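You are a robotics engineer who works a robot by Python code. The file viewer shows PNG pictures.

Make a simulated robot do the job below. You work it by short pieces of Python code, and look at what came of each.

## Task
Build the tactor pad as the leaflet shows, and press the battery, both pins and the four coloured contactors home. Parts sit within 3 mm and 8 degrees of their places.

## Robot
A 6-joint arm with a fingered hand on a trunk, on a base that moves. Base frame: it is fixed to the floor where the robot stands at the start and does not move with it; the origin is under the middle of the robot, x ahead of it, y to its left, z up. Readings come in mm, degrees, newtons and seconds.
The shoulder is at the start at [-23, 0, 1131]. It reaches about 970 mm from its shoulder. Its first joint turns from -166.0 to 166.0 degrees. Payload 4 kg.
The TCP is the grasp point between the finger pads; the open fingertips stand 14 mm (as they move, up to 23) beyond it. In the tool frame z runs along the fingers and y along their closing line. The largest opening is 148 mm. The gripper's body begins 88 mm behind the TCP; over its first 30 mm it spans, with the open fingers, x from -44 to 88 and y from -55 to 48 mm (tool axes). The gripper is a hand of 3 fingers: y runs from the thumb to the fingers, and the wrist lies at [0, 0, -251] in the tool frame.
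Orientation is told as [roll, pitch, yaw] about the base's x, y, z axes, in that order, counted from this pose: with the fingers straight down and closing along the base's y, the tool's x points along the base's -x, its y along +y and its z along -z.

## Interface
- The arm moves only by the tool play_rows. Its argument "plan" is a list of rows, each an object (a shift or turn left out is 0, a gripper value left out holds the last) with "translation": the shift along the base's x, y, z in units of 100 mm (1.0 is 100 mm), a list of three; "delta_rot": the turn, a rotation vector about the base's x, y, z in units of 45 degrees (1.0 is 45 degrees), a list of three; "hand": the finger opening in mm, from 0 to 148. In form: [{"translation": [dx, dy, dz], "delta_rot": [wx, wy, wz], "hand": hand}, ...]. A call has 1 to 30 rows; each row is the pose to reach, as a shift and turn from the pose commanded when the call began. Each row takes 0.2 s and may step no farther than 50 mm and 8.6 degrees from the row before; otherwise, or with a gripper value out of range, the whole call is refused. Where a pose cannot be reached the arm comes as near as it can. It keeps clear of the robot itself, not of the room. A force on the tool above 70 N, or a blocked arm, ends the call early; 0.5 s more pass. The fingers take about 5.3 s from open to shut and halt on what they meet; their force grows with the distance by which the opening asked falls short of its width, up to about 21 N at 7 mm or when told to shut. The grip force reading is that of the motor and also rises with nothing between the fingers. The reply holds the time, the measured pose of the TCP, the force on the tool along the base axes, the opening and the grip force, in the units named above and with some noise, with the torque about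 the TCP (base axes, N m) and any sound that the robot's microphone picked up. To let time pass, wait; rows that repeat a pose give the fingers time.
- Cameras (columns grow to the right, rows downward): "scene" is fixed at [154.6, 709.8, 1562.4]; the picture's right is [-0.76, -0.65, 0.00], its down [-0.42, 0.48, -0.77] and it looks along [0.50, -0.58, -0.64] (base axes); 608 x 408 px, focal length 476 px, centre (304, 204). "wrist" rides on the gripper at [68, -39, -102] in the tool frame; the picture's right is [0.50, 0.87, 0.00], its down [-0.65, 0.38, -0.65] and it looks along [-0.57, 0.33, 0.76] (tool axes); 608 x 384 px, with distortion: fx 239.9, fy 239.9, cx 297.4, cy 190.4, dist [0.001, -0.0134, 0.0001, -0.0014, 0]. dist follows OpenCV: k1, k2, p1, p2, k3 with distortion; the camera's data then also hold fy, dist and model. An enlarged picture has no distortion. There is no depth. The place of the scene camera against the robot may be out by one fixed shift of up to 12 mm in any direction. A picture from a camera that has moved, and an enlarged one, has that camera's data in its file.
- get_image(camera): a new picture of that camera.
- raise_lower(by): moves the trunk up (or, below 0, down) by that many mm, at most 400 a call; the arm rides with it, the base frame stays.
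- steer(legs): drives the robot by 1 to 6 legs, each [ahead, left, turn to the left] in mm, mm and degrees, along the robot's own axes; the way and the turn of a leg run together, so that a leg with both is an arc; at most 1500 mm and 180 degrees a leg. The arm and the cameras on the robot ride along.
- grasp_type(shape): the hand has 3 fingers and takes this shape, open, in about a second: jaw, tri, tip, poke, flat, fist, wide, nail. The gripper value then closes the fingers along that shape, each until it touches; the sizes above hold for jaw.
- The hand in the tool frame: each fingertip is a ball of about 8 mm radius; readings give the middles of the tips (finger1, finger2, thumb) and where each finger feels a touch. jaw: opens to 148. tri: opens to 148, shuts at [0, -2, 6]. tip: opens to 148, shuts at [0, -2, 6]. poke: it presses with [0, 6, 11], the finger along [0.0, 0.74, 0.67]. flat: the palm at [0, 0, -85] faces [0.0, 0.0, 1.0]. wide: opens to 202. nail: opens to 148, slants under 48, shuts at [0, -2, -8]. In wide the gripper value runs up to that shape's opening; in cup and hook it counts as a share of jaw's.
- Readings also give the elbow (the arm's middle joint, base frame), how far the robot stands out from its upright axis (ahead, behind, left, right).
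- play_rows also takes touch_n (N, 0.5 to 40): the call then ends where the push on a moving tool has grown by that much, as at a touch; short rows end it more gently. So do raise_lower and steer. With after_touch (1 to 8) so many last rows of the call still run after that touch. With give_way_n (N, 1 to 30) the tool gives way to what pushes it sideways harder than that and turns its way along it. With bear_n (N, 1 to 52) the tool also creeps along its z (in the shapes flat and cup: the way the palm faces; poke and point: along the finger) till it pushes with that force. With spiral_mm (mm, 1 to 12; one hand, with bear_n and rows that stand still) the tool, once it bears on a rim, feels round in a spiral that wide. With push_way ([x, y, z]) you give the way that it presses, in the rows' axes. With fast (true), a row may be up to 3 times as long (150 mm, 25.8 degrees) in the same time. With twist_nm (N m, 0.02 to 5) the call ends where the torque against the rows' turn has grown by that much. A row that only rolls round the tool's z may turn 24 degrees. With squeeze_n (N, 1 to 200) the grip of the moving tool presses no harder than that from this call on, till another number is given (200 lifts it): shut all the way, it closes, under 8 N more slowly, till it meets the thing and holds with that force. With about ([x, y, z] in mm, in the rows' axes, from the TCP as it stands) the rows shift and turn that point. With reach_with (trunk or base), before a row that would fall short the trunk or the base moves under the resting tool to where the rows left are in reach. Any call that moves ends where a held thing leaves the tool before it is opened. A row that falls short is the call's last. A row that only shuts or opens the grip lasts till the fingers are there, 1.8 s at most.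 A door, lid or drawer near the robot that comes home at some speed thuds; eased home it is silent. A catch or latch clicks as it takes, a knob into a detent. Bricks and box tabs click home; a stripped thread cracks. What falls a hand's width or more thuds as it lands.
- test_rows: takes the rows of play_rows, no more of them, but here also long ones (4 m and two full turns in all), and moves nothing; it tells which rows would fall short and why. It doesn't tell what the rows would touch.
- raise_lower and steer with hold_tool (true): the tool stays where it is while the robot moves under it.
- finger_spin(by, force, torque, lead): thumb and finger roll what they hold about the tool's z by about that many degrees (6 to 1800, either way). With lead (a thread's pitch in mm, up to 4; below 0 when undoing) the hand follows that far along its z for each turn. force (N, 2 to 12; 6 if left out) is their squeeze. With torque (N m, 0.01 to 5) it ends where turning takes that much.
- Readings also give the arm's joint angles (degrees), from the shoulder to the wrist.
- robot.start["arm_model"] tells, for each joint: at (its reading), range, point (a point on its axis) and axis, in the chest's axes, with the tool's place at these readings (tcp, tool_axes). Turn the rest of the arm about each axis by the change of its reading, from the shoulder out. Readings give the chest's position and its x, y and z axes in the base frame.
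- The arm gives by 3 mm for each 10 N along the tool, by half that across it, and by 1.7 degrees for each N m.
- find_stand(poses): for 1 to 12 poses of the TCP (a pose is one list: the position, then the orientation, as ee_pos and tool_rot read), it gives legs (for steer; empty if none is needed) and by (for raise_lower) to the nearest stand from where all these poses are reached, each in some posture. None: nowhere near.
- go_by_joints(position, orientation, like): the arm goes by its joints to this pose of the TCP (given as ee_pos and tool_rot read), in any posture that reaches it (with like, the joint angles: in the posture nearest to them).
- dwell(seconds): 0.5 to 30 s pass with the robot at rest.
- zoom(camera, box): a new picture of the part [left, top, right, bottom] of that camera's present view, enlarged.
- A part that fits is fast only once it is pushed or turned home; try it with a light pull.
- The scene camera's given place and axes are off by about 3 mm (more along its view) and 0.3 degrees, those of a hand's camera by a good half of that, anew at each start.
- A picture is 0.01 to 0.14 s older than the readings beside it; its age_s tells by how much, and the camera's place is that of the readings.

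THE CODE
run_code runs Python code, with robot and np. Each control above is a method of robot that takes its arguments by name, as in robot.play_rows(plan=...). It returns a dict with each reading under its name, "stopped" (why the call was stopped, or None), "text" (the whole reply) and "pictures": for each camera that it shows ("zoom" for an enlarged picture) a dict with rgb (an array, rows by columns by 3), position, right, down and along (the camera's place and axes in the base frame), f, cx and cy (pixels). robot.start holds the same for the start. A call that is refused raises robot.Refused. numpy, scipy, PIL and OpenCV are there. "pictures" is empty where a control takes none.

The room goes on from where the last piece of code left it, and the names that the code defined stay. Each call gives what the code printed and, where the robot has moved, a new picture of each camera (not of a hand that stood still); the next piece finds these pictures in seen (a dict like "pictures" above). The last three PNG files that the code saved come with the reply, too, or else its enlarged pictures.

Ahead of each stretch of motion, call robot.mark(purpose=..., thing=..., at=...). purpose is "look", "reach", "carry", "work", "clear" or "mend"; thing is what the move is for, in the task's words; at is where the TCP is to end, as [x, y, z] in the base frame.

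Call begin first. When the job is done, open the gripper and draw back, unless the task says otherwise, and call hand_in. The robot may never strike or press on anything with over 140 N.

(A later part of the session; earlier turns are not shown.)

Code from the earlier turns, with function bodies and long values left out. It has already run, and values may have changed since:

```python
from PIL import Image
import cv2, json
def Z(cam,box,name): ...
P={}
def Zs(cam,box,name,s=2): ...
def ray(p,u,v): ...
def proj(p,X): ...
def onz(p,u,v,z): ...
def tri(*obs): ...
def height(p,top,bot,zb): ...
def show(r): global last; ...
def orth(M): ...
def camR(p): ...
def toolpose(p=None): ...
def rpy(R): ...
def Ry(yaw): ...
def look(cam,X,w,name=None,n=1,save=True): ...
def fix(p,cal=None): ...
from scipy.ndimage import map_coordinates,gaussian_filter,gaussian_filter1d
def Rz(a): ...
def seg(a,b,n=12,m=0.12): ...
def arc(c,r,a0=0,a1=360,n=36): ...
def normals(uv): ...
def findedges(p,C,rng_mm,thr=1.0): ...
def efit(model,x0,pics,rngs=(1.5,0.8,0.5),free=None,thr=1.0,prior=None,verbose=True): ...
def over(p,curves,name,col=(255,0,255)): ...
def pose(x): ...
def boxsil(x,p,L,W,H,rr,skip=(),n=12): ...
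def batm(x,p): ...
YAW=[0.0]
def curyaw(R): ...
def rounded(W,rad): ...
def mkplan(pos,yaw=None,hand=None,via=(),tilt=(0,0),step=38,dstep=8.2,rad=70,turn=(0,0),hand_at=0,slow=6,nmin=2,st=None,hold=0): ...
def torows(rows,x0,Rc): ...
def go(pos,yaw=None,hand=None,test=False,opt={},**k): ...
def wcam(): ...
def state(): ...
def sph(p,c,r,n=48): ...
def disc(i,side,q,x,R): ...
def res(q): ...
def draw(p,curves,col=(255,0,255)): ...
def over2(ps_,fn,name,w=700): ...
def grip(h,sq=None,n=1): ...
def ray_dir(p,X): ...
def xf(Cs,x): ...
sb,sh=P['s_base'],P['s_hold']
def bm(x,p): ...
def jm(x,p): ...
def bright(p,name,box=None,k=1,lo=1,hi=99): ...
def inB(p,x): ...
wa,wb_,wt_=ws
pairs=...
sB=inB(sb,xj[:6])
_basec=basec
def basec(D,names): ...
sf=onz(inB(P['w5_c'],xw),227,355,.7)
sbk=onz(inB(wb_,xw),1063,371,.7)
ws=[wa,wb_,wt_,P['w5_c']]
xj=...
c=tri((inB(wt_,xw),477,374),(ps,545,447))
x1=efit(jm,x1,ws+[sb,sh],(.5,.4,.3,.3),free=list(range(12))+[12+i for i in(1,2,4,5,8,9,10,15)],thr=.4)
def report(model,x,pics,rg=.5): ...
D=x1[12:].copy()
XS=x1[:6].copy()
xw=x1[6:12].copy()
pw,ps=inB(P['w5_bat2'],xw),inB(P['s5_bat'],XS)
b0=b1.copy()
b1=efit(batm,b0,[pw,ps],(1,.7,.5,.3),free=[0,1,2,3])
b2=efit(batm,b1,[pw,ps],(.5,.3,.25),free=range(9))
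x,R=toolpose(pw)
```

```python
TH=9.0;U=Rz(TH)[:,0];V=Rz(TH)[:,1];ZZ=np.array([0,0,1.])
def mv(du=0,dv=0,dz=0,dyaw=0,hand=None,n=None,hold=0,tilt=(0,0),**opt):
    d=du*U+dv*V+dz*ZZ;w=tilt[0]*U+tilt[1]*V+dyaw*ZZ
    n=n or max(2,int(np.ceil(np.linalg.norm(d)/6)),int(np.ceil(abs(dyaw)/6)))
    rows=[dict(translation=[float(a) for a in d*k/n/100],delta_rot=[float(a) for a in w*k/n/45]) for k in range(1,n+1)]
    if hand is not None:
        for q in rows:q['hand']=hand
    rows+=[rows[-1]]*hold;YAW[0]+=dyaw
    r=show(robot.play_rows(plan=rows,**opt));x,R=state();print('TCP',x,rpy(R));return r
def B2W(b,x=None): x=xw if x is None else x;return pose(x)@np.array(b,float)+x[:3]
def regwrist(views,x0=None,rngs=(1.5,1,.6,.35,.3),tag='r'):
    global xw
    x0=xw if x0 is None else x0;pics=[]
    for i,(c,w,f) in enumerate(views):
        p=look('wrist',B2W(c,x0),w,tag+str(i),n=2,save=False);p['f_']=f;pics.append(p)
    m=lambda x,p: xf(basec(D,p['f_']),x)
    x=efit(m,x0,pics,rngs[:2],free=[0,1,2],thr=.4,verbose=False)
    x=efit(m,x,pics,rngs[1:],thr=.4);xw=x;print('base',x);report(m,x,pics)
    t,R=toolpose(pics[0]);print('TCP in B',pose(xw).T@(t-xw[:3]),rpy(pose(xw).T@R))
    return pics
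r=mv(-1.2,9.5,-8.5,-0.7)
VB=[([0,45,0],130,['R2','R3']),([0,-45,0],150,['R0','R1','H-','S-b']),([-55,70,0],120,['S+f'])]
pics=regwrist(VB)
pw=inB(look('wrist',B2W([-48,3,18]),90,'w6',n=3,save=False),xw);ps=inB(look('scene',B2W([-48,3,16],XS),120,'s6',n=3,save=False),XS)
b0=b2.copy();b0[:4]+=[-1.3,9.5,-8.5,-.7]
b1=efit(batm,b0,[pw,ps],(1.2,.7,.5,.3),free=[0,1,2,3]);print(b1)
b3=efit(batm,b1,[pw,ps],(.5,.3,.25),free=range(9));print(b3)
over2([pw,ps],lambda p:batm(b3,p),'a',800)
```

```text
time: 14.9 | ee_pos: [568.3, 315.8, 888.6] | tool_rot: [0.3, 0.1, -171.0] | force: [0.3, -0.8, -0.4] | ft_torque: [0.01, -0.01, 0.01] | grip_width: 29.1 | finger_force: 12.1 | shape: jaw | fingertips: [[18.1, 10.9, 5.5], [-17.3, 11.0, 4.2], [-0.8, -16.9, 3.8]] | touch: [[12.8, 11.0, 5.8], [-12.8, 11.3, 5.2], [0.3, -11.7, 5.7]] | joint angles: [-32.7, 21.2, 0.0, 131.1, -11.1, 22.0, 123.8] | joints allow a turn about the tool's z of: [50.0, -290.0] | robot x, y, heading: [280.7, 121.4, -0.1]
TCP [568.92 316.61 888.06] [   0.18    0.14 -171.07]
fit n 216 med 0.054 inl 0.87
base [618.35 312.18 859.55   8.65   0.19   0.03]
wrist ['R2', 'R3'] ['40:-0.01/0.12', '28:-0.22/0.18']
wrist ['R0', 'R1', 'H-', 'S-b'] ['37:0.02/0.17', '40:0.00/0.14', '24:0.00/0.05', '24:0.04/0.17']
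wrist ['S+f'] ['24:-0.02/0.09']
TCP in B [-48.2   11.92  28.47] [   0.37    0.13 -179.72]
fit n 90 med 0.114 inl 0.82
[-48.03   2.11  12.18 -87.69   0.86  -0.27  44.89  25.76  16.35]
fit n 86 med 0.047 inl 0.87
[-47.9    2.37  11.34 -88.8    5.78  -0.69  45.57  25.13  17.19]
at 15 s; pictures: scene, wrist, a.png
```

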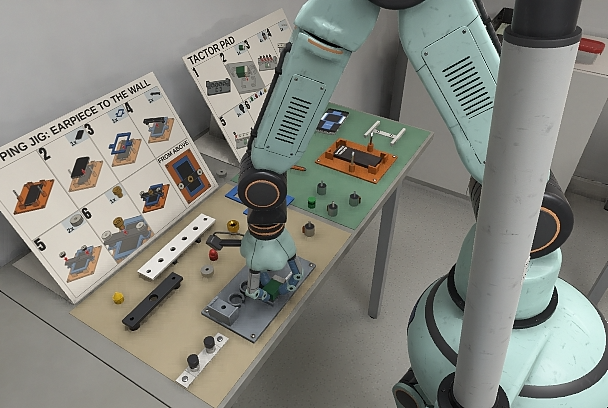

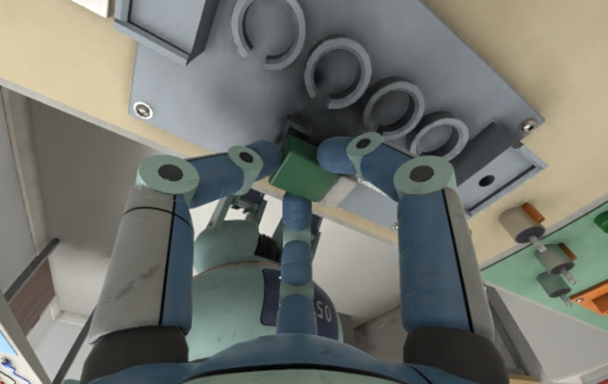

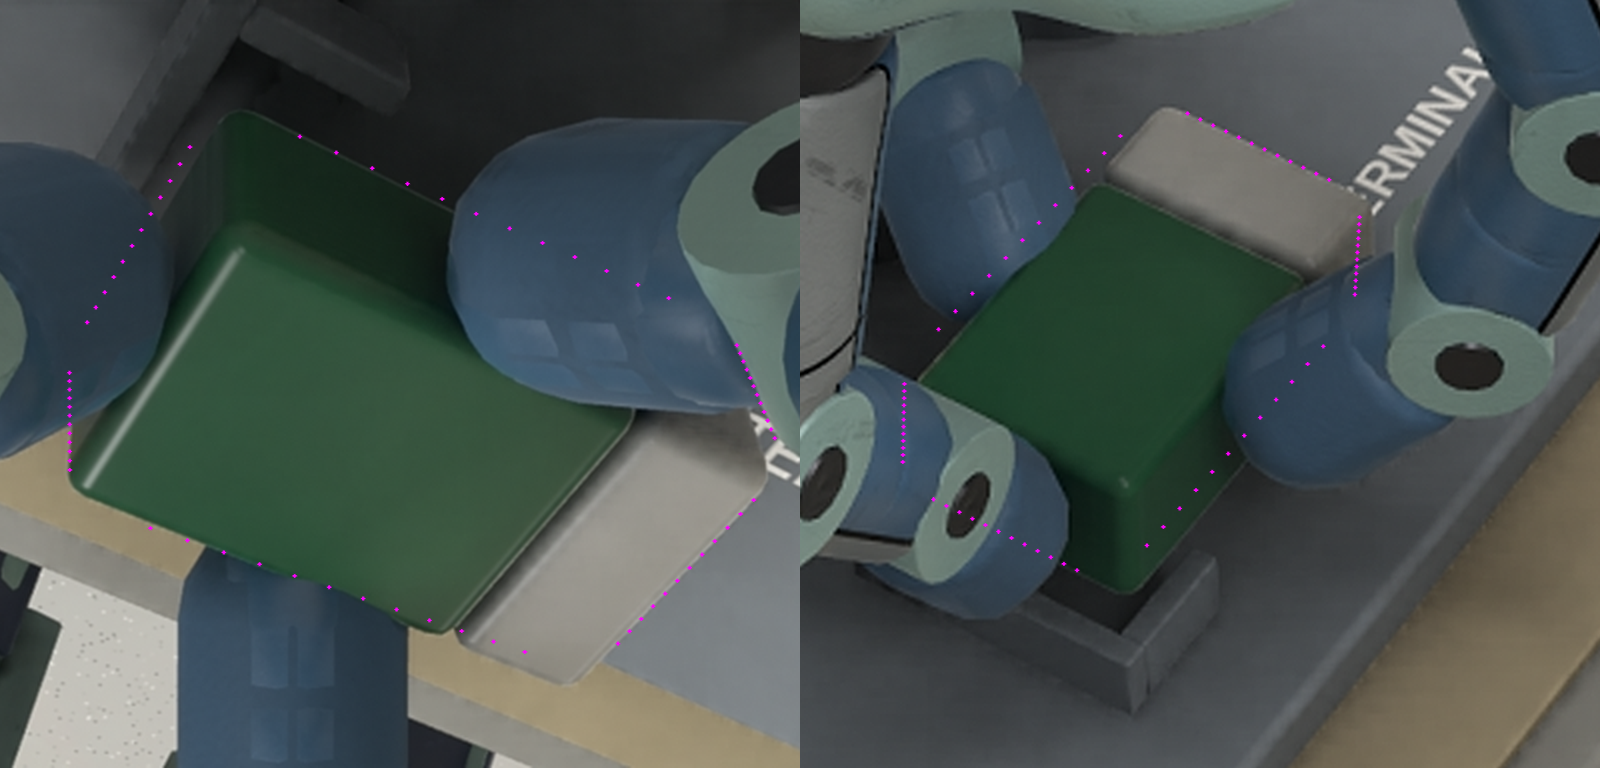

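```python
def capsules(x,R,tips):
    o=[]
    for i,t in enumerate(tips):
        t=np.array(t,float);a=np.radians([30,150,270][i]);e=np.array([np.cos(a),np.sin(a),0])
        j1=t+e*(15 if i<2 else 10)+[0,0,-16.5 if i<2 else -21.5];j2=t+e*27+[0,0,-43];j3=e*40+[0,0,-85]
        for a_,b_,r_ in((t,j1,9.3),(j1,j2,11),(j2,j3,11.5)): o.append((x+R@a_,x+R@b_,r_))
    return o
def occluded(p,C):
    m=np.zeros(len(C),bool);d=p['position']-C;d/=np.linalg.norm(d,axis=1)[:,None]
    for a,b,r_ in p.get('occ',[]):
        for t in np.linspace(0,1,14):
            w=a+(b-a)*t-C;s=np.maximum((w*d).sum(1),0);m|=np.linalg.norm(w-d*s[:,None],axis=1)<r_
    return m
_fe=findedges
def findedges(p,C,rg,thr=1.0):
    e,n,ok,sc=_fe(p,C,rg,thr);return e,n,ok&~occluded(p,C),sc
def toolB():
    x,R=state();return pose(xw).T@(x-xw[:3]),pose(xw).T@R
pw['occ']=ps['occ']=capsules(*toolB(),last['fingertips'])
b0=np.r_[-48.9,1.1,10.5,-89.3,0,0,45,25.8,16.7]
b1=efit(batm,b0,[pw,ps],(.6,.5,.3),free=[0,1,2,3]);print(b1);report(batm,b1,[pw,ps])
def rowsB(L,**opt):
    rows=[]
    for q in L:
        d=q[0]*U+q[1]*V+q[2]*ZZ;w=dict(translation=[float(a) for a in d/100],delta_rot=[0,0,float(q[3])/45 if len(q)>3 else 0])
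        if len(q)>4 and q[4] is not None:w['hand']=q[4]
        rows.append(w)
    r=show(robot.play_rows(plan=rows,**opt));x,R=toolB();YAW[0]=curyaw(state()[1]);print('TCP B',x,rpy(R));return r
du,dv=-48-b1[0],1.5-b1[1]
assert abs(du-.9)<.6 and abs(dv-.4)<.6
r=rowsB([(du,dv,-1.5,-.4),(du,dv,-3,-.4)]+[(du,dv,-z,-.4) for z in(4.5,6,7.5,9,10.5,12)],touch_n=4)
p=look('scene',B2W([-48,3,10],XS),120,'a',n=2)
```

```text
fit n 53 med 0.044 inl 0.83
[-49.4    1.27  10.55 -89.52   0.     0.    45.    25.8   16.7 ]
wrist None ['6:-0.14/0.24', '4:0.01/0.03', '4:0.34/0.01', '12:0.01/0.02', '0:0.00/0.00', '0:0.00/0.00']
scene None ['5:-0.15/0.16', '6:-0.01/0.17', '4:0.27/0.03', '12:-0.05/0.03', '0:0.00/0.00', '0:0.00/0.00']
time: 16.5 | ee_pos: [569.1, 315.4, 882.4] | tool_rot: [0.2, -0.1, -171.5] | force: [0.3, -0.1, 0.0] | ft_torque: [0.01, 0.02, 0.01] | grip_width: 30.0 | finger_force: 12.0 | shape: jaw | fingertips: [[18.1, 10.9, 5.5], [-18.3, 11.8, 4.3], [-0.8, -16.9, 3.8]] | touch: [[13.7, 10.7, 5.0], [-13.4, 11.1, 4.1], [-0.1, -12.0, 3.8]] | joint angles: [-32.6, 22.2, 0.0, 130.9, -11.4, 21.3, 124.5] | joints allow a turn about the tool's z of: [50.0, -290.0] | robot x, y, heading: [280.7, 121.4, -0.1] | stopped in row 6: the force on the tool changed by as much as was asked; the commanded pose now lies on the row's line, as far along as the tool got
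TCP B [-47.11  11.78  22.81] [  0.37   0.11 179.74]
at 16 s; pictures: scene, wrist, a.png
```

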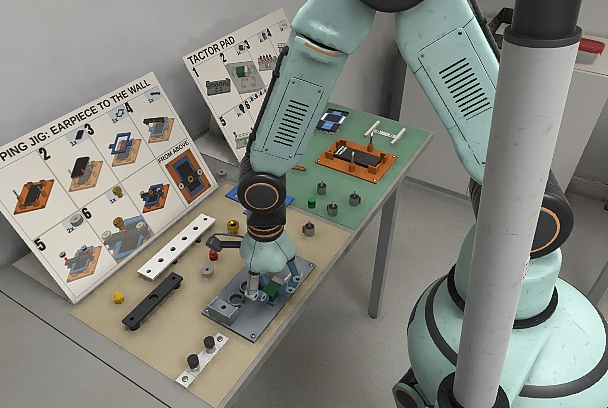

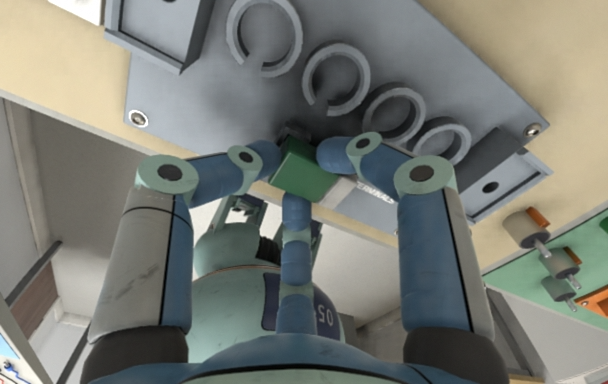

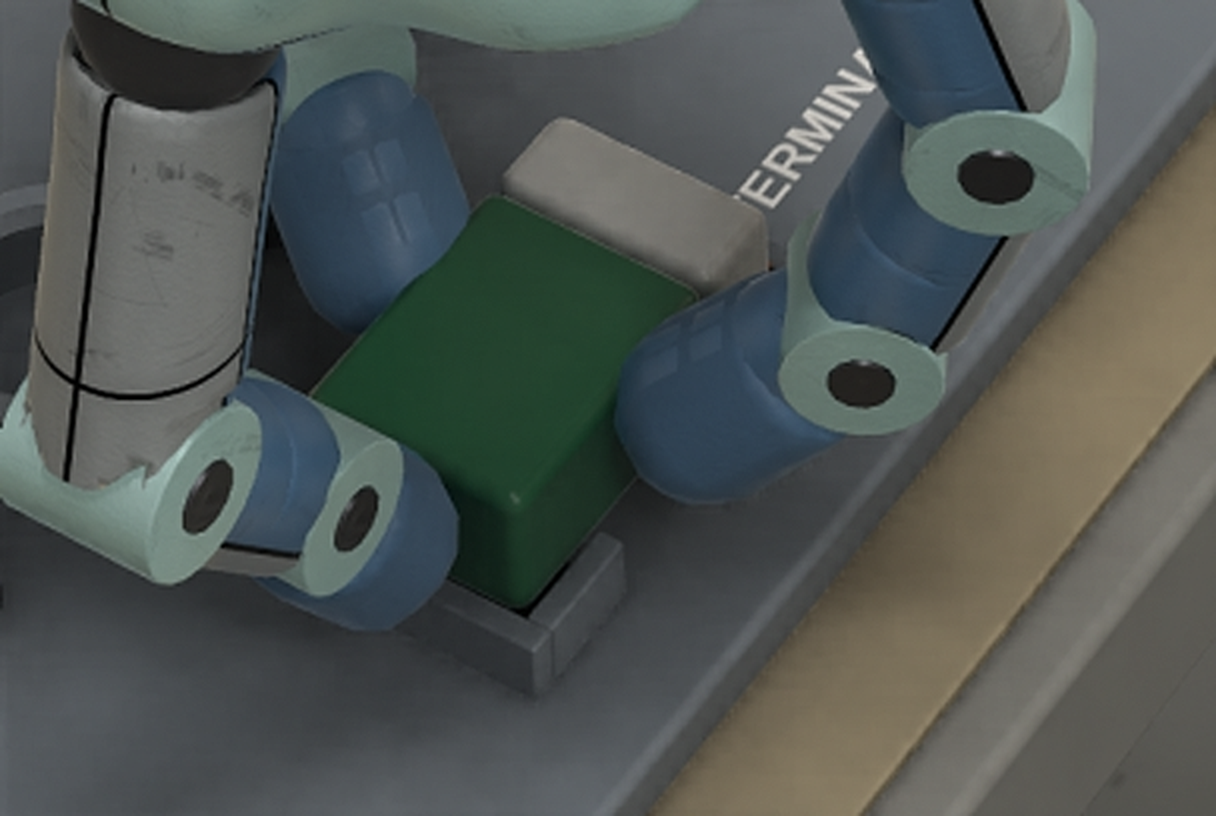

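```python
pics=regwrist(VB)
def two(c,w=90,tag='t',n=3):
    pw=inB(look('wrist',B2W(c),w,tag+'w',n=n,save=False),xw);ps=inB(look('scene',B2W(c,XS),w*1.25,tag+'s',n=n,save=False),XS)
    pw['occ']=ps['occ']=capsules(*toolB(),last['fingertips']);return pw,ps
pw,ps=two([-48,3,13])
b0=np.r_[-48.3,1.2,4.9,-90,0,0,45,25.8,16.7]
b1=efit(batm,b0,[pw,ps],(.9,.6,.5,.3),free=[0,1,2,3]);print(b1);report(batm,b1,[pw,ps])
over2([pw,ps],lambda p:batm(b1,p),'a',800)
```

```text
fit n 217 med 0.056 inl 0.87
base [617.66 311.85 859.09   8.65   0.15   0.09]
wrist ['R2', 'R3'] ['40:-0.01/0.14', '30:-0.24/0.16']
wrist ['R0', 'R1', 'H-', 'S-b'] ['36:0.02/0.16', '40:0.01/0.18', '24:0.01/0.06', '24:0.04/0.20']
wrist ['S+f'] ['24:-0.04/0.11']
TCP in B [-46.41  11.99  23.22] [  0.34   0.18 179.74]
fit n 54 med 0.026 inl 0.93
[-47.78   1.18   5.25 -90.11   0.     0.    45.    25.8   16.7 ]
wrist None ['7:0.27/0.17', '4:0.04/0.10', '4:0.03/0.01', '12:-0.01/0.01', '0:0.00/0.00', '0:0.00/0.00']
scene None ['5:-0.01/0.18', '6:-0.07/0.15', '4:-0.13/0.00', '12:0.02/0.06', '0:0.00/0.00', '0:0.00/0.00']
at 16 s; pictures: a.png
```

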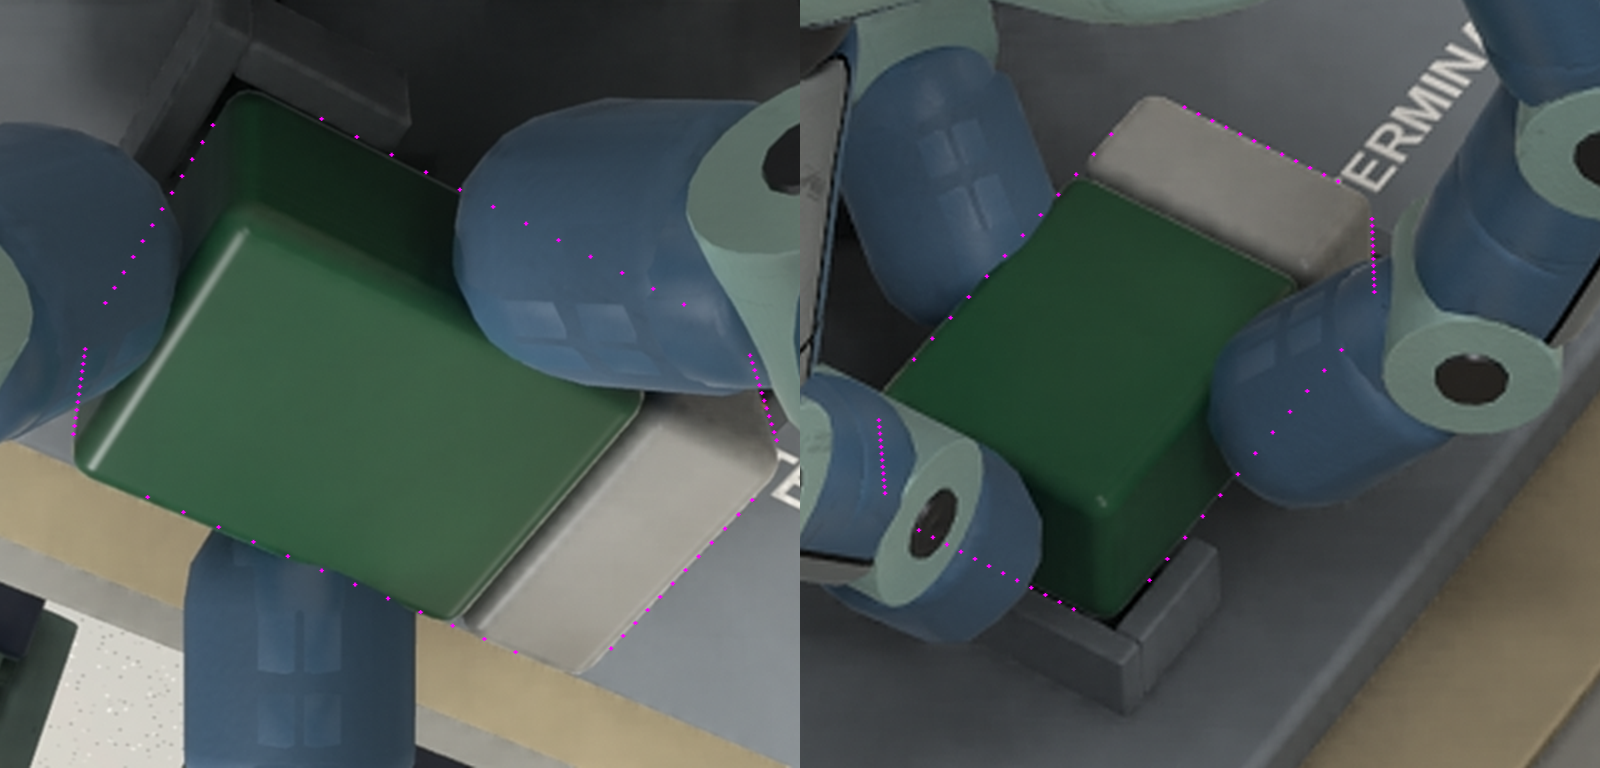

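```python
robot.mark(purpose='work',thing='battery',at=[float(a) for a in B2W([-46.5,12,18])])
r=rowsB([(-.15,.15,-z) for z in(1.5,3,4.5,6,7,8,9,10,10,10)],touch_n=18)
pics=regwrist(VB)
pw,ps=two([-48,3,10])
x,R=toolB();b0=np.r_[-48,1.3,x[2]-18,-90,0,0,45,25.8,16.7]
b1=efit(batm,b0,[pw,ps],(1.2,.9,.6,.5,.3),free=[0,1,2,3]);print(b1);report(batm,b1,[pw,ps])
over2([pw,ps],lambda p:batm(b1,p),'a',800)
```

```text
time: 18.6 | ee_pos: [570.1, 316.1, 875.6] | tool_rot: [0.2, 0.0, -171.5] | force: [0.0, 1.1, 13.5] | mean force: [-0.31, 0.82, 13.26] | ft_torque: [-0.02, -0.03, -0.05] | grip_width: 30.6 | finger_force: 11.8 | shape: jaw | fingertips: [[18.4, 11.4, 3.9], [-18.3, 11.8, 4.3], [-0.8, -16.9, 3.8]] | touch: [[12.6, 11.4, 4.0], [-12.8, 11.0, 3.2], [0.2, -14.2, 8.1]] | joint angles: [-32.6, 23.2, 0.0, 130.8, -11.9, 20.4, 125.1] | joints allow a turn about the tool's z of: [40.0, -300.0] | robot x, y, heading: [280.7, 121.4, -0.1] | heard: snap
TCP B [-46.91  13.87  17.72] [  0.34   0.34 179.9 ]
fit n 219 med 0.057 inl 0.85
base [617.06 312.73 859.68   8.76   0.16  -0.01]
wrist ['R2', 'R3'] ['40:0.01/0.12', '32:-0.24/0.18']
wrist ['R0', 'R1', 'H-', 'S-b'] ['39:-0.01/0.18', '39:0.00/0.19', '24:0.00/0.06', '24:0.04/0.19']
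wrist ['S+f'] ['24:-0.06/0.11']
TCP in B [-46.4   12.98  17.22] [  0.33   0.23 179.79]
fit n 54 med 0.031 inl 0.91
[-47.92   0.98   0.24 -90.46   0.     0.    45.    25.8   16.7 ]
wrist None ['6:0.16/0.27', '4:-0.06/0.18', '4:0.04/0.13', '12:0.01/0.04', '0:0.00/0.00', '0:0.00/0.00']
scene None ['5:0.27/0.20', '7:-0.17/0.20', '4:0.02/0.05', '12:-0.01/0.02', '0:0.00/0.00', '0:0.00/0.00']
at 19 s; pictures: scene, wrist, a.png
```

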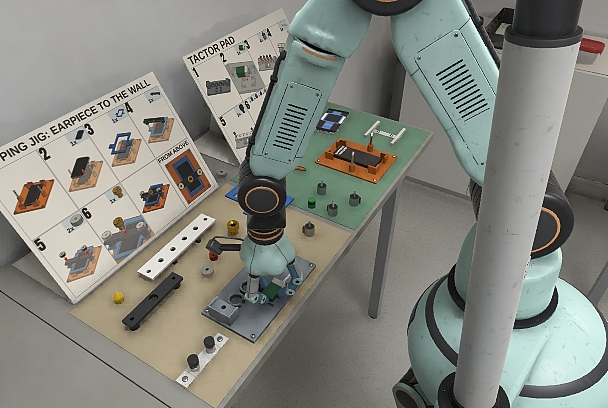

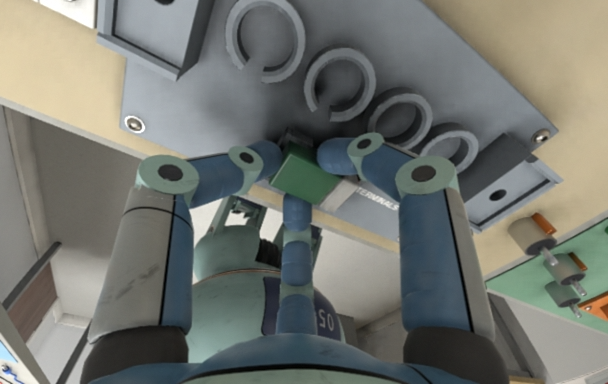

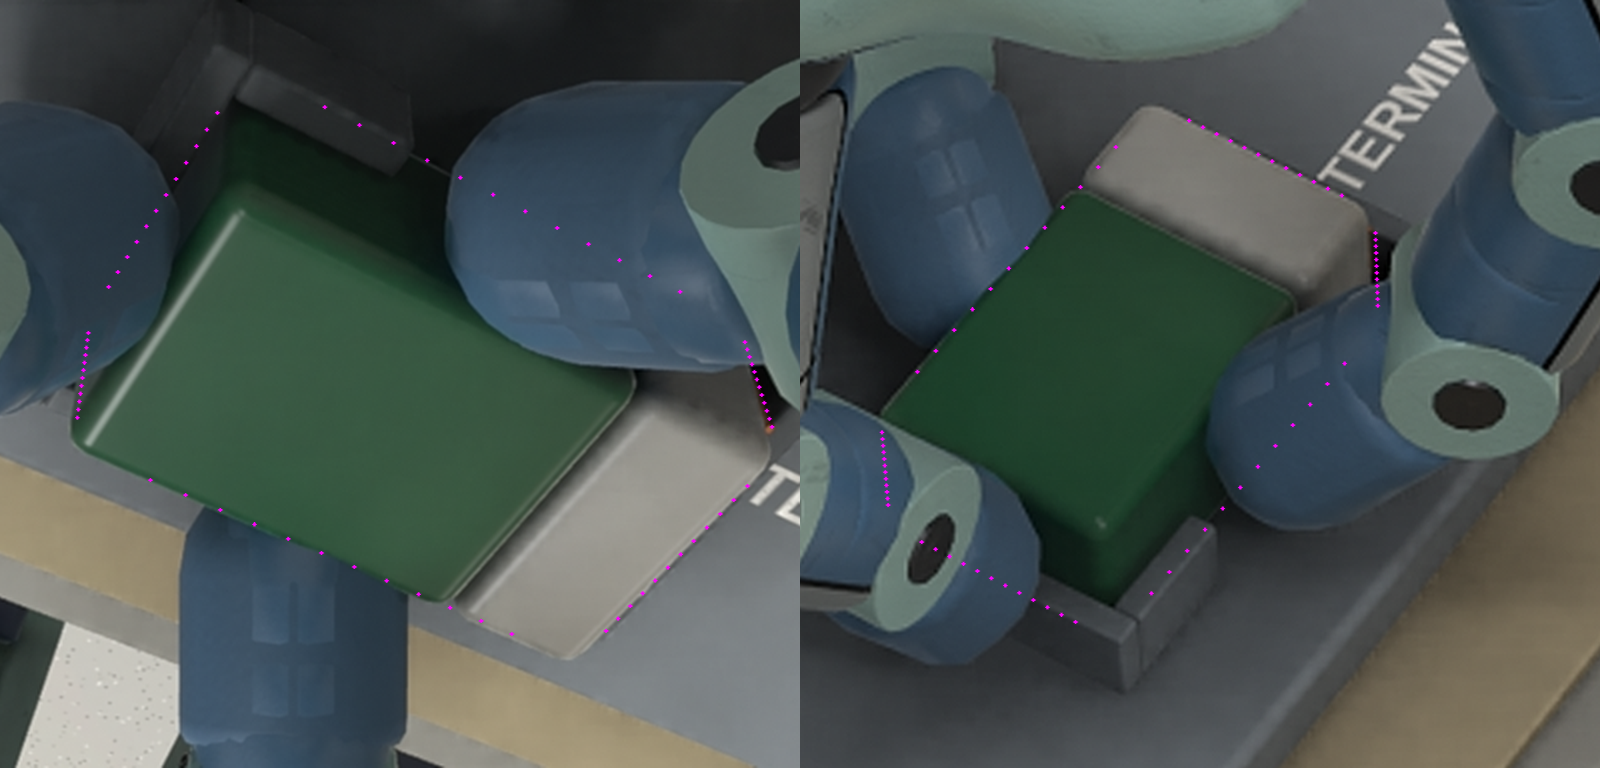

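```python
r=rowsB([(0,0,z) for z in(3,5.8,5.8,5.8)])
pw,ps=two([-48,3,10]);
b1=efit(batm,b1,[ps],(.9,.6,.5,.3),free=[2]);print(b1)
# motors: measure from here with both cameras
m1=P['w1_mot'];sm=P['s_mot']
for n,a,b,tab in [('A',(986,688),(370,594),(922,700)),('B',(659,493),(646,366),(583,506)),('C',(456,248),(897,251),(419,140)),('D',(255,668),(515,122),(186,607))]:
    X=tri((m1,*a),(sm,*b));c=onz(m1,*a,889.5);t=onz(m1,*tab,871);print(n,X,c,onz(sm,*b,889.5),np.degrees(np.arctan2(*(t-c)[1::-1])),np.linalg.norm((t-c)[:2]))
Image.fromarray(P['w5_mot']['big']).save('a.png')
```

```text
time: 19.7 | ee_pos: [568.9, 315.9, 878.6] | tool_rot: [0.2, 0.0, -171.5] | force: [1.9, 1.4, -0.9] | mean force: [1.17, 2.04, -1.49] | ft_torque: [0.05, -0.03, 0.0] | grip_width: 29.5 | finger_force: 11.7 | shape: jaw | fingertips: [[18.7, 10.7, 4.5], [-17.8, 10.9, 4.9], [-0.8, -16.9, 3.8]] | touch: [[13.1, 10.6, 4.6], [-12.6, 11.5, 5.5], [-0.2, -13.1, 6.9]] | joint angles: [-32.6, 22.8, 0.0, 131.0, -11.7, 20.5, 125.0] | joints allow a turn about the tool's z of: [50.0, -300.0] | robot x, y, heading: [280.7, 121.4, -0.1]
TCP B [-46.92  12.12  18.23] [  0.24   0.01 179.73]
fit n 27 med 0.042 inl 0.96
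[-47.92   0.98   0.23 -90.46   0.     0.    45.    25.8   16.7 ]
A (array([629.85, 129.48, 891.69]), [0.67, 0.67]) [630.92 131.54 889.5 ] [630.64 127.64 889.5 ] 20.51792118857525 13.27444509865446
B (array([631.83,  45.55, 891.86]), [0.57, 0.57]) [632.86  47.04 889.5 ] [632.89  43.24 889.5 ] -6.596371264135454 13.361778473602902
C (array([616.28, -14.15, 892.04]), [0.52, 0.52]) [617.17 -13.05 889.5 ] [617.48 -16.91 889.5 ] -127.551327403621 13.305813261989929
D (array([699.17,   1.62, 891.73]), [0.15, 0.15]) [700.21   2.54 889.5 ] [700.82  -0.69 889.5 ] -76.74715332463674 13.230821285019067
at 20 s; pictures: scene, wrist, a.png
```

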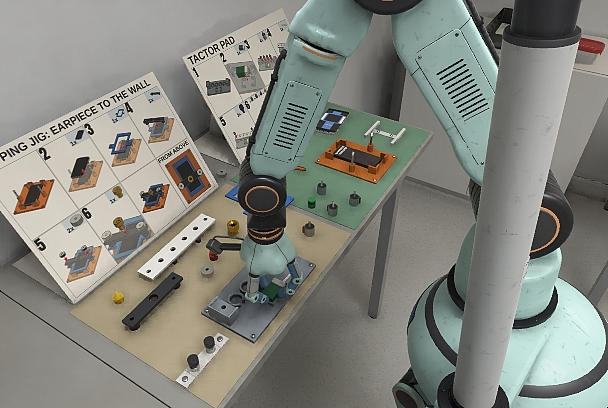

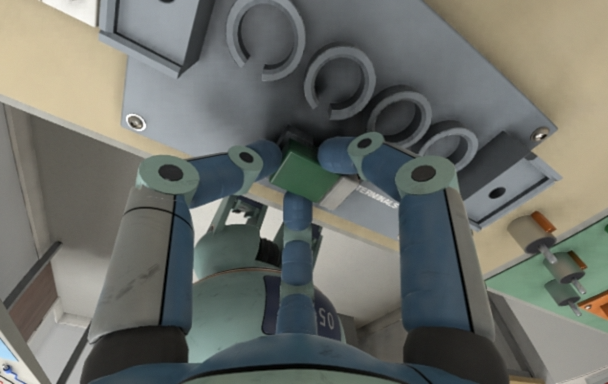

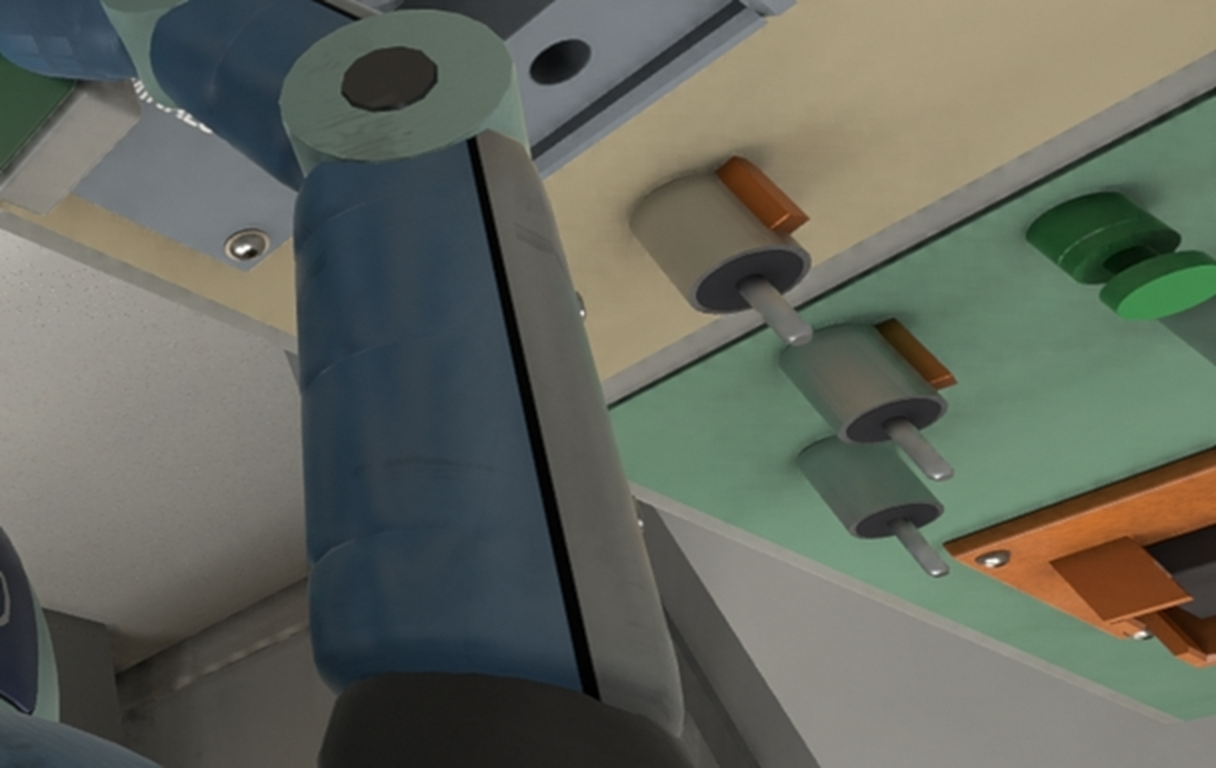

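```python
MOT=dict(A=[630,129.7,20.5],B=[632,45.5,-6.6],C=[616.5,-14.3,-127.5],D=[699.5,1.5,-76.7])
def release_go(pos,yaw,hand,h0,up,wait=1,**k):
    # open to h0, rise, and flow on to the next hover in one call
    x0,Rc=state()
    via=k.pop('via',None) or [[x0[0],x0[1],up],[pos[0],pos[1],up]]
    k.setdefault('turn',(30,10));k.setdefault('hand_at',28)
    rows,x0,Rc,yaw=mkplan(pos,yaw,hand,via=via,**k)
    rows=[[x0,Rc,h0]]*wait+rows
    idx=sorted(set(np.linspace(0,len(rows)-1,min(30,len(rows))).round().astype(int)))
    t=robot.test_rows(plan=torows([rows[i] for i in idx],x0,Rc))['text']
    if 'would fall short: row' in t: print('NOT MOVED',t);return
    return rows,x0,Rc,yaw
def L3(a): return [round(float(b),1) for b in a]
def leave(thing,nxt,pos,yaw,hand,h0,up,grasp_z=None,**k):
    rows,x0,Rc,yaw=release_go(pos,yaw,hand,h0,up,wait=0,**k)
    robot.mark(purpose='clear',thing=thing,at=L3(x0))
    r=grip(h0)
    robot.mark(purpose='reach',thing=nxt,at=L3([pos[0],pos[1],grasp_z or pos[2]]))
    while rows:
        ch,rows=rows[:30],rows[30:]
        r=robot.play_rows(plan=torows(ch,x0,Rc));x0,Rc=ch[-1][:2]
        if r['stopped']: break
    YAW[0]=yaw;show(r);x,R=state();print('TCP',x,rpy(R),'err',x-np.array(pos));return r
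r=leave('battery','motor',[630,129.7,898],-164.5,38,38,935,877,rad=45)
p=look('wrist',[630,129.7,872],75,'wA',n=3)
p=look('scene',[630,129.7,872],110,'sA',n=3,save=False)
```

```text
time: 20.9 | ee_pos: [568.1, 316.4, 879.1] | tool_rot: [0.2, -0.1, -171.5] | force: [-0.1, -0.4, -0.3] | mean force: [0.77, 0.95, -0.15] | ft_torque: [0.02, -0.01, -0.02] | grip_width: 37.7 | finger_force: 0.0 | shape: jaw | fingertips: [[22.5, 13.1, 5.2], [-22.8, 13.0, 7.0], [0.3, -24.8, 4.8]] | joint angles: [-32.6, 22.8, 0.0, 131.0, -11.8, 20.6, 125.0] | joints allow a turn about the tool's z of: [50.0, -300.0] | robot x, y, heading: [280.7, 121.4, -0.1]
time: 23.6 | ee_pos: [631.5, 127.6, 898.8] | tool_rot: [-0.1, 0.1, -164.6] | force: [0.2, -0.7, 0.1] | ft_torque: [0.01, 0.03, 0.0] | grip_width: 38.4 | finger_force: 0.0 | shape: jaw | fingertips: [[22.6, 12.3, 6.7], [-22.5, 13.1, 6.2], [-0.2, -26.7, 5.4]] | joint angles: [-1.4, 19.0, 0.0, 129.9, -0.2, 23.8, 76.1] | joints allow a turn about the tool's z of: [90.0, -250.0] | robot x, y, heading: [280.7, 121.4, -0.1]
TCP [631.84 128.61 901.11] [  -0.14    0.08 -164.46] err [ 1.84 -1.09  3.11]
at 24 s; pictures: scene, wrist, wA.png
```

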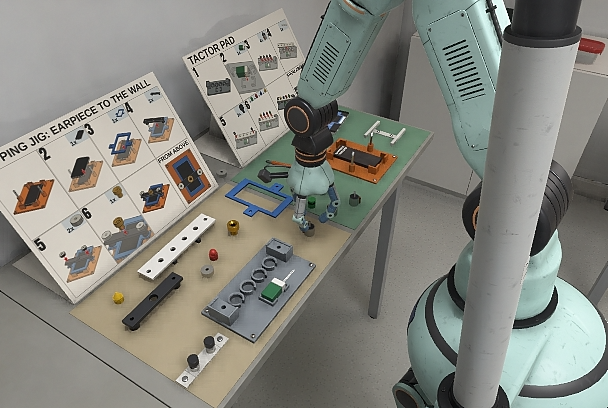

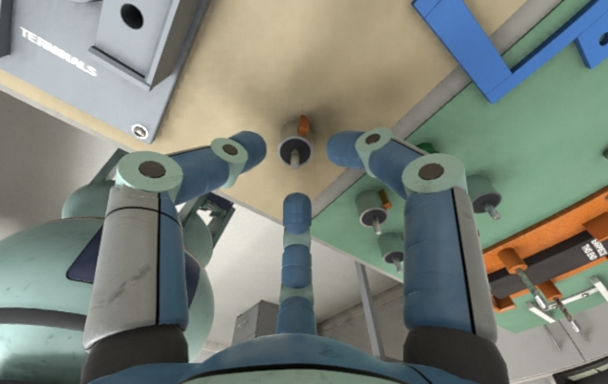

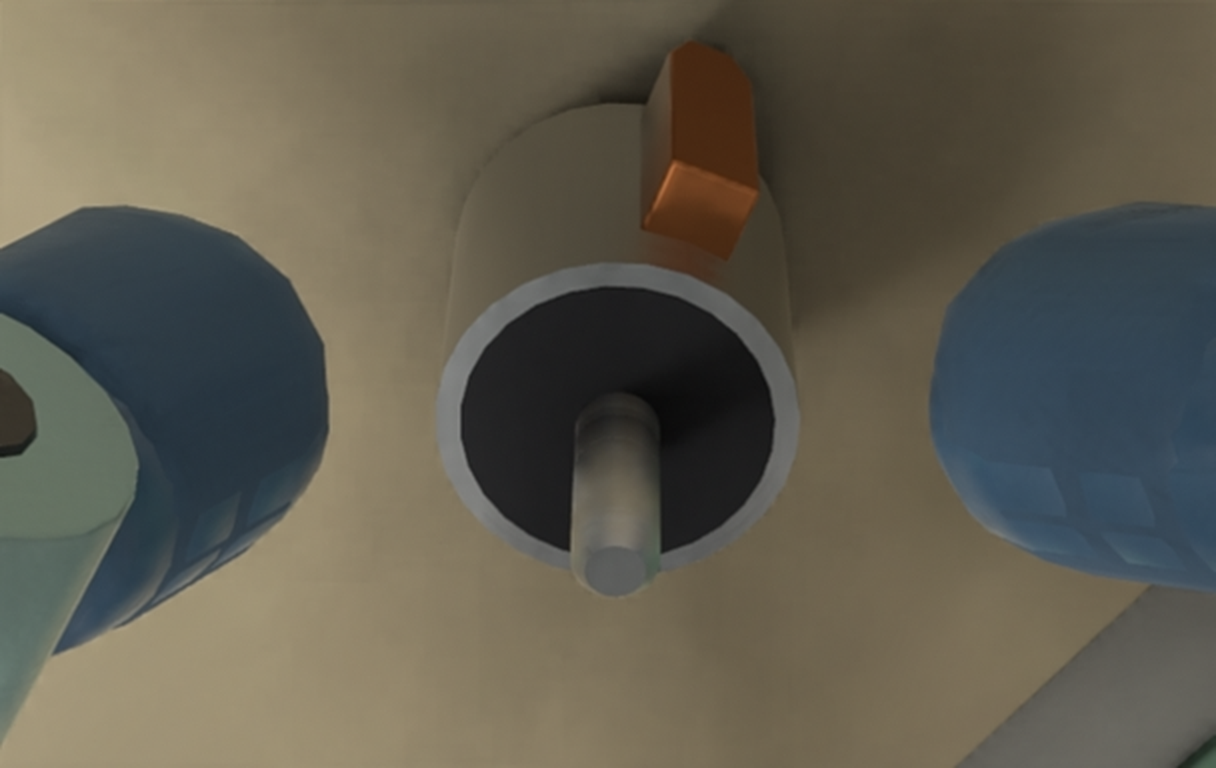

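```python
def sides(x,p,r,z0,z1,n=8):
    c=pose(x).T@(p['position']-x[:3]);a=np.arctan2(c[1],c[0]);d=np.arccos(r/np.hypot(c[0],c[1]))
    return [seg([r*np.cos(b),r*np.sin(b),z0],[r*np.cos(b),r*np.sin(b),z1],n) for b in(a-d,a+d)]
def camaz(x,p):
    c=pose(x).T@(p['position']-x[:3]);return np.degrees(np.arctan2(c[1],c[0]))
DM=np.array([10.97,22,9.5,37,1.6,16,2.5,18,2.5])
def motm(x,p):
    d=x[6:];a=camaz(x,p)
    o=[arc([0,0,d[1]],d[0],a-155,a+155,40),arc([0,0,d[1]+.1],d[2],a-150,a+150,40)]+sides(x,p,d[0],8,d[1])+sides(x,p,d[8],d[1]+1,d[3]-3)
    if p['cam']=='wrist':
        o+=[arc([0,0,d[3]],d[4],0,340,18)]
        o+=[seg([d[5],-d[6],d[7]],[d[5],d[6],d[7]],8)]+[seg([11,s*d[6],d[7]],[d[5],s*d[6],d[7]],8) for s in(-1,1)]+[seg([d[5],s*d[6],5],[d[5],s*d[6],d[7]],10) for s in(-1,1)]
    return xf(o,x)
def circ0(p,u,v,wpx,diam):
    o,d=ray(p,u,v);z=p['f']*2*diam/wpx;return o+d*z/(d@p['along'])
p=P['wA'];c=circ0(p,618,420,361,21.94);print(c)
o,d=ray(p,615,571);t=((c-o)[:2]@d[:2])/(d[:2]@d[:2]);print('shaft top',o+t*d)
tb=onz(p,716,176,c[2]-4);print(np.linalg.norm((tb-c)[:2]),np.degrees(np.arctan2(*(tb-c)[1::-1])))
DM[3]=22+(o+t*d-c)[2]
xm=efit(motm,np.r_[c-[0,0,22],np.degrees(np.arctan2(*(tb-c)[1::-1])),0,0,DM],[p],(.6,.4,.25,.2),free=[0,1,2,3,8,9,10,11,12,13,14]);print(xm);report(motm,xm,[p],.3)
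DM=xm[6:].copy()
x,R=state();print('in tool',R.T@(xm[:3]-x))
pics=regwrist([([0,-88,20],70,['H-']),([-70,-98,0],50,['S-f'])][:2],x0=xw+[0,0,1.5,0,0,0],rngs=(2.5,1.5,.6)) if False else None
q=[look('wrist',B2W(c_),w_,n=2) for c_,w_ in[([0,-88,22],60),([-70,-98,0],50)]];q[0]['f_']=['H-'];q[1]['f_']=['S-f']
m=lambda x,p: xf(basec(D,p['f_']),x)
xq=efit(m,xw+[0,0,1.5,0,0,0],q,(2.5,1.5,.8,.4),free=[0,1,2]);print(xq)
print(tri((inB(P['wA'],xq),615,571),(inB(sm,XS),370,595)),pose(xq).T@(xm[:3]+[0,0,DM[3]]-xq[:3]))
over2([p,q[0]],lambda p_:motm(xm,p_) if p_ is p else m(xq,p_),'a',600)
```

```text
[630.28 129.02 875.54]
shaft top [630.25 129.04 891.44]
15.15573361836645 23.197217222410025
fit n 172 med 0.019 inl 1.0
[630.37 129.19 854.63  24.49   0.     0.    10.97  22.     9.49  37.09   1.71  15.98   2.71  18.98   2.54]
wrist None ['40:0.00/0.02', '40:-0.00/0.02', '8:0.03/0.10', '8:-0.12/0.14', '8:0.01/0.02', '8:0.01/0.01', '18:0.01/0.04', '8:0.00/0.02', '8:-0.03/0.05', '8:0.03/0.10', '10:-0.02/0.06', '10:0.03/0.02']
in tool [-1.32 -0.84 46.49]
fit n 48 med 0.034 inl 0.9
[618.88 311.01 862.91   8.76   0.16  -0.01]
(array([ -16.35, -181.52,   29.41]), [0.18, 0.18]) [ -16.31 -181.38   29.3 ]
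at 24 s; pictures: a.png
```

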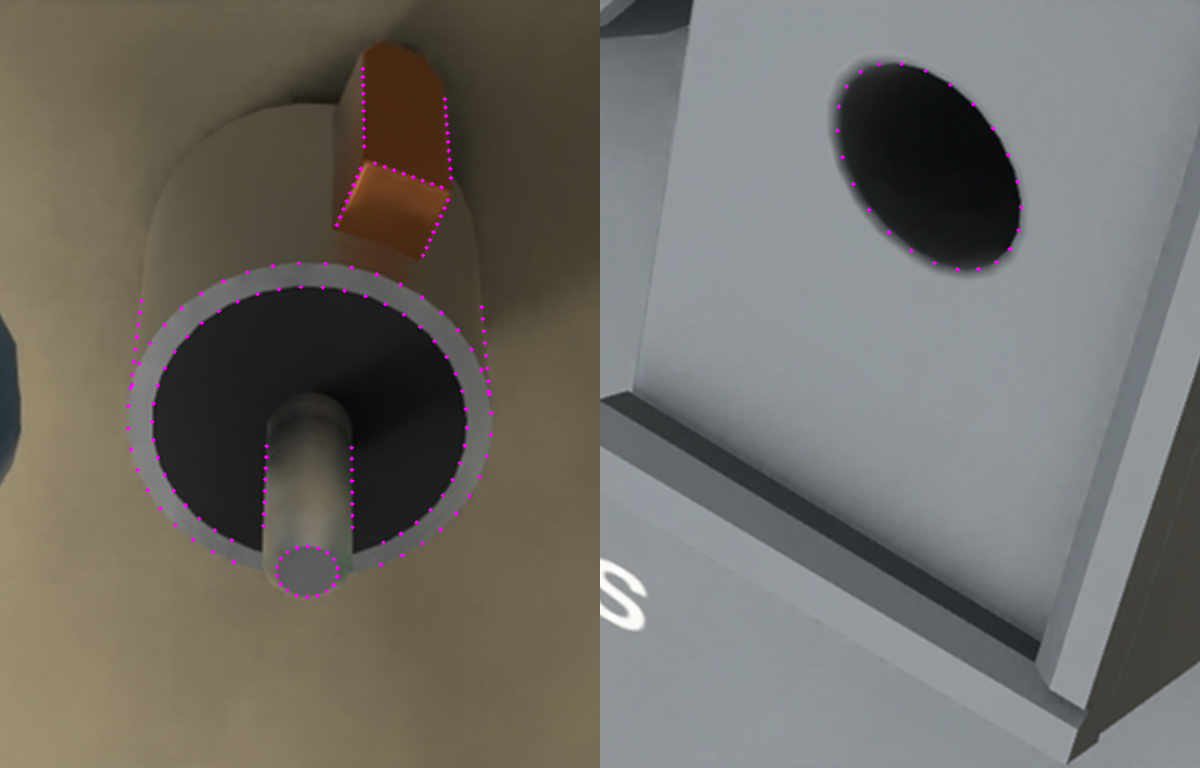

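```python
G0=np.array([-1.3,.75,7.0])   # middle of the three tips in the camera-derived tool frame
def down_to(pt,yaw,hand,**k):
    tgt=np.array(pt,float)-Ry(yaw)@G0
    x,R=state()
    return go(tgt,yaw,hand,via=[[tgt[0],tgt[1],x[2]*.6+tgt[2]*.4]],step=20,**k)
r=down_to(xm[:3]+[0,0,17.7],xm[3]-185,32)
p=look('wrist',xm[:3]+[0,0,18],75,'wA',n=2,save=False);p['occ']=capsules(*state(),last['fingertips'])
def fitmot(p,x0,free=[0,1,2,3],search=3):
    # coarse search on the dark top disc, then edge fit
    im=cv2.GaussianBlur(p['big'],(0,0),2).astype(float).sum(2);best=None
    for a in np.arange(-search,search+.01,.3):
        for b in np.arange(-search,search+.01,.3):
            x=x0.copy();x[:3]+=a*p['right']+b*p['down']
            s=0
            for rr,sg in((10.2,1),(8.7,-1)):
                uv=proj(p,xf([arc([0,0,22],rr,0,350,36)],x)[0]);s+=sg*np.log(10+map_coordinates(im,[uv[:,1],uv[:,0]],order=1,mode='nearest')).mean()
            if best is None or s>best[0]: best=(s,x)
    x=efit(motm,best[1],[p],(.5,.35),free=[0,1,2],verbose=False)
    # tab direction by colour
    big=p['big'].astype(float);org=(big[...,0]-big[...,2])/(big.sum(2)+30);sc=[];As=np.arange(-25,25.1,1)
    for da in As:
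        y=x.copy();y[3]+=da;uv=proj(p,xf([np.array([[r_,w_,19] for r_ in(12,13.5,15) for w_ in np.linspace(-2.5,2.5,7)]+[[16,w_,z_] for z_ in(6,10,14) for w_ in np.linspace(-2.5,2.5,7)])],y)[0])
        sc.append((map_coordinates(org,[uv[:,1],uv[:,0]],order=1)>.22).mean())
    sc=np.array(sc);x[3]+=As[sc>=sc.max()-.01].mean()
    return efit(motm,x,[p],(.5,.35,.25,.2),free=free)
xm=fitmot(p,xm);x,R=state();print(xm[:6],'in tool',R.T@(xm[:3]-x))
assert np.linalg.norm((R.T@(xm[:3]-x)-G0)-[0,0,17.7])<1.8
r=grip(0,10,n=2)
p=look('wrist',xm[:3]+[0,0,18],75,'wA',n=2,save=False);p['occ']=capsules(*state(),last['fingertips'])
xm=fitmot(p,xm,range(6));x,R=state();print(xm[:6],'in tool',R.T@(xm[:3]-x),R.T@(xm[:3]+pose(xm)@[0,0,18]-x))
over2([p],lambda p_:motm(xm,p_),'a',800)
```

```text
time: 24.6 | ee_pos: [628.8, 130.5, 877.1] | tool_rot: [0.2, -0.1, -160.5] | force: [-0.8, -0.5, -0.5] | ft_torque: [0.04, -0.01, -0.03] | grip_width: 31.5 | finger_force: 0.0 | shape: jaw | fingertips: [[19.2, 12.5, 5.7], [-20.4, 10.9, 5.7], [0.3, -23.9, 6.0]] | joint angles: [-1.9, 22.2, 0.0, 130.2, -1.2, 20.2, 73.5] | joints allow a turn about the tool's z of: [100.0, -240.0] | robot x, y, heading: [280.7, 121.4, -0.1]
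TCP [630.16 131.81 877.15] [   0.15    0.04 -160.45] err [-1.18  1.49 -2.17]
fit n 173 med 0.022 inl 1.0
[629.57 130.36 852.34  24.95   0.     0.  ] in tool [-1.06  1.11 24.81]
time: 26.0 | ee_pos: [628.8, 130.5, 877.1] | tool_rot: [0.2, -0.1, -160.6] | force: [0.4, -0.4, -0.8] | mean force: [0.11, 0.0, 0.17] | ft_torque: [0.0, -0.02, -0.03] | grip_width: 18.2 | finger_force: 9.7 | shape: jaw | fingertips: [[13.9, 7.7, 3.9], [-14.0, 9.0, 5.4], [0.3, -15.6, 4.8]] | touch: [[9.9, 5.1, 5.4], [-9.1, 6.4, 4.2], [-1.9, -9.5, 4.8]] | joint angles: [-1.8, 22.2, 0.0, 130.2, -1.1, 20.2, 73.5] | joints allow a turn about the tool's z of: [100.0, -240.0] | robot x, y, heading: [280.7, 121.4, -0.1]
fit n 108 med 0.021 inl 1.0
[629.34 130.67 853.09  29.89  -0.03   0.35] in tool [-1.18  0.67 24.03] [-1.05  0.75  6.03]
at 26 s; pictures: scene, wrist, a.png
```

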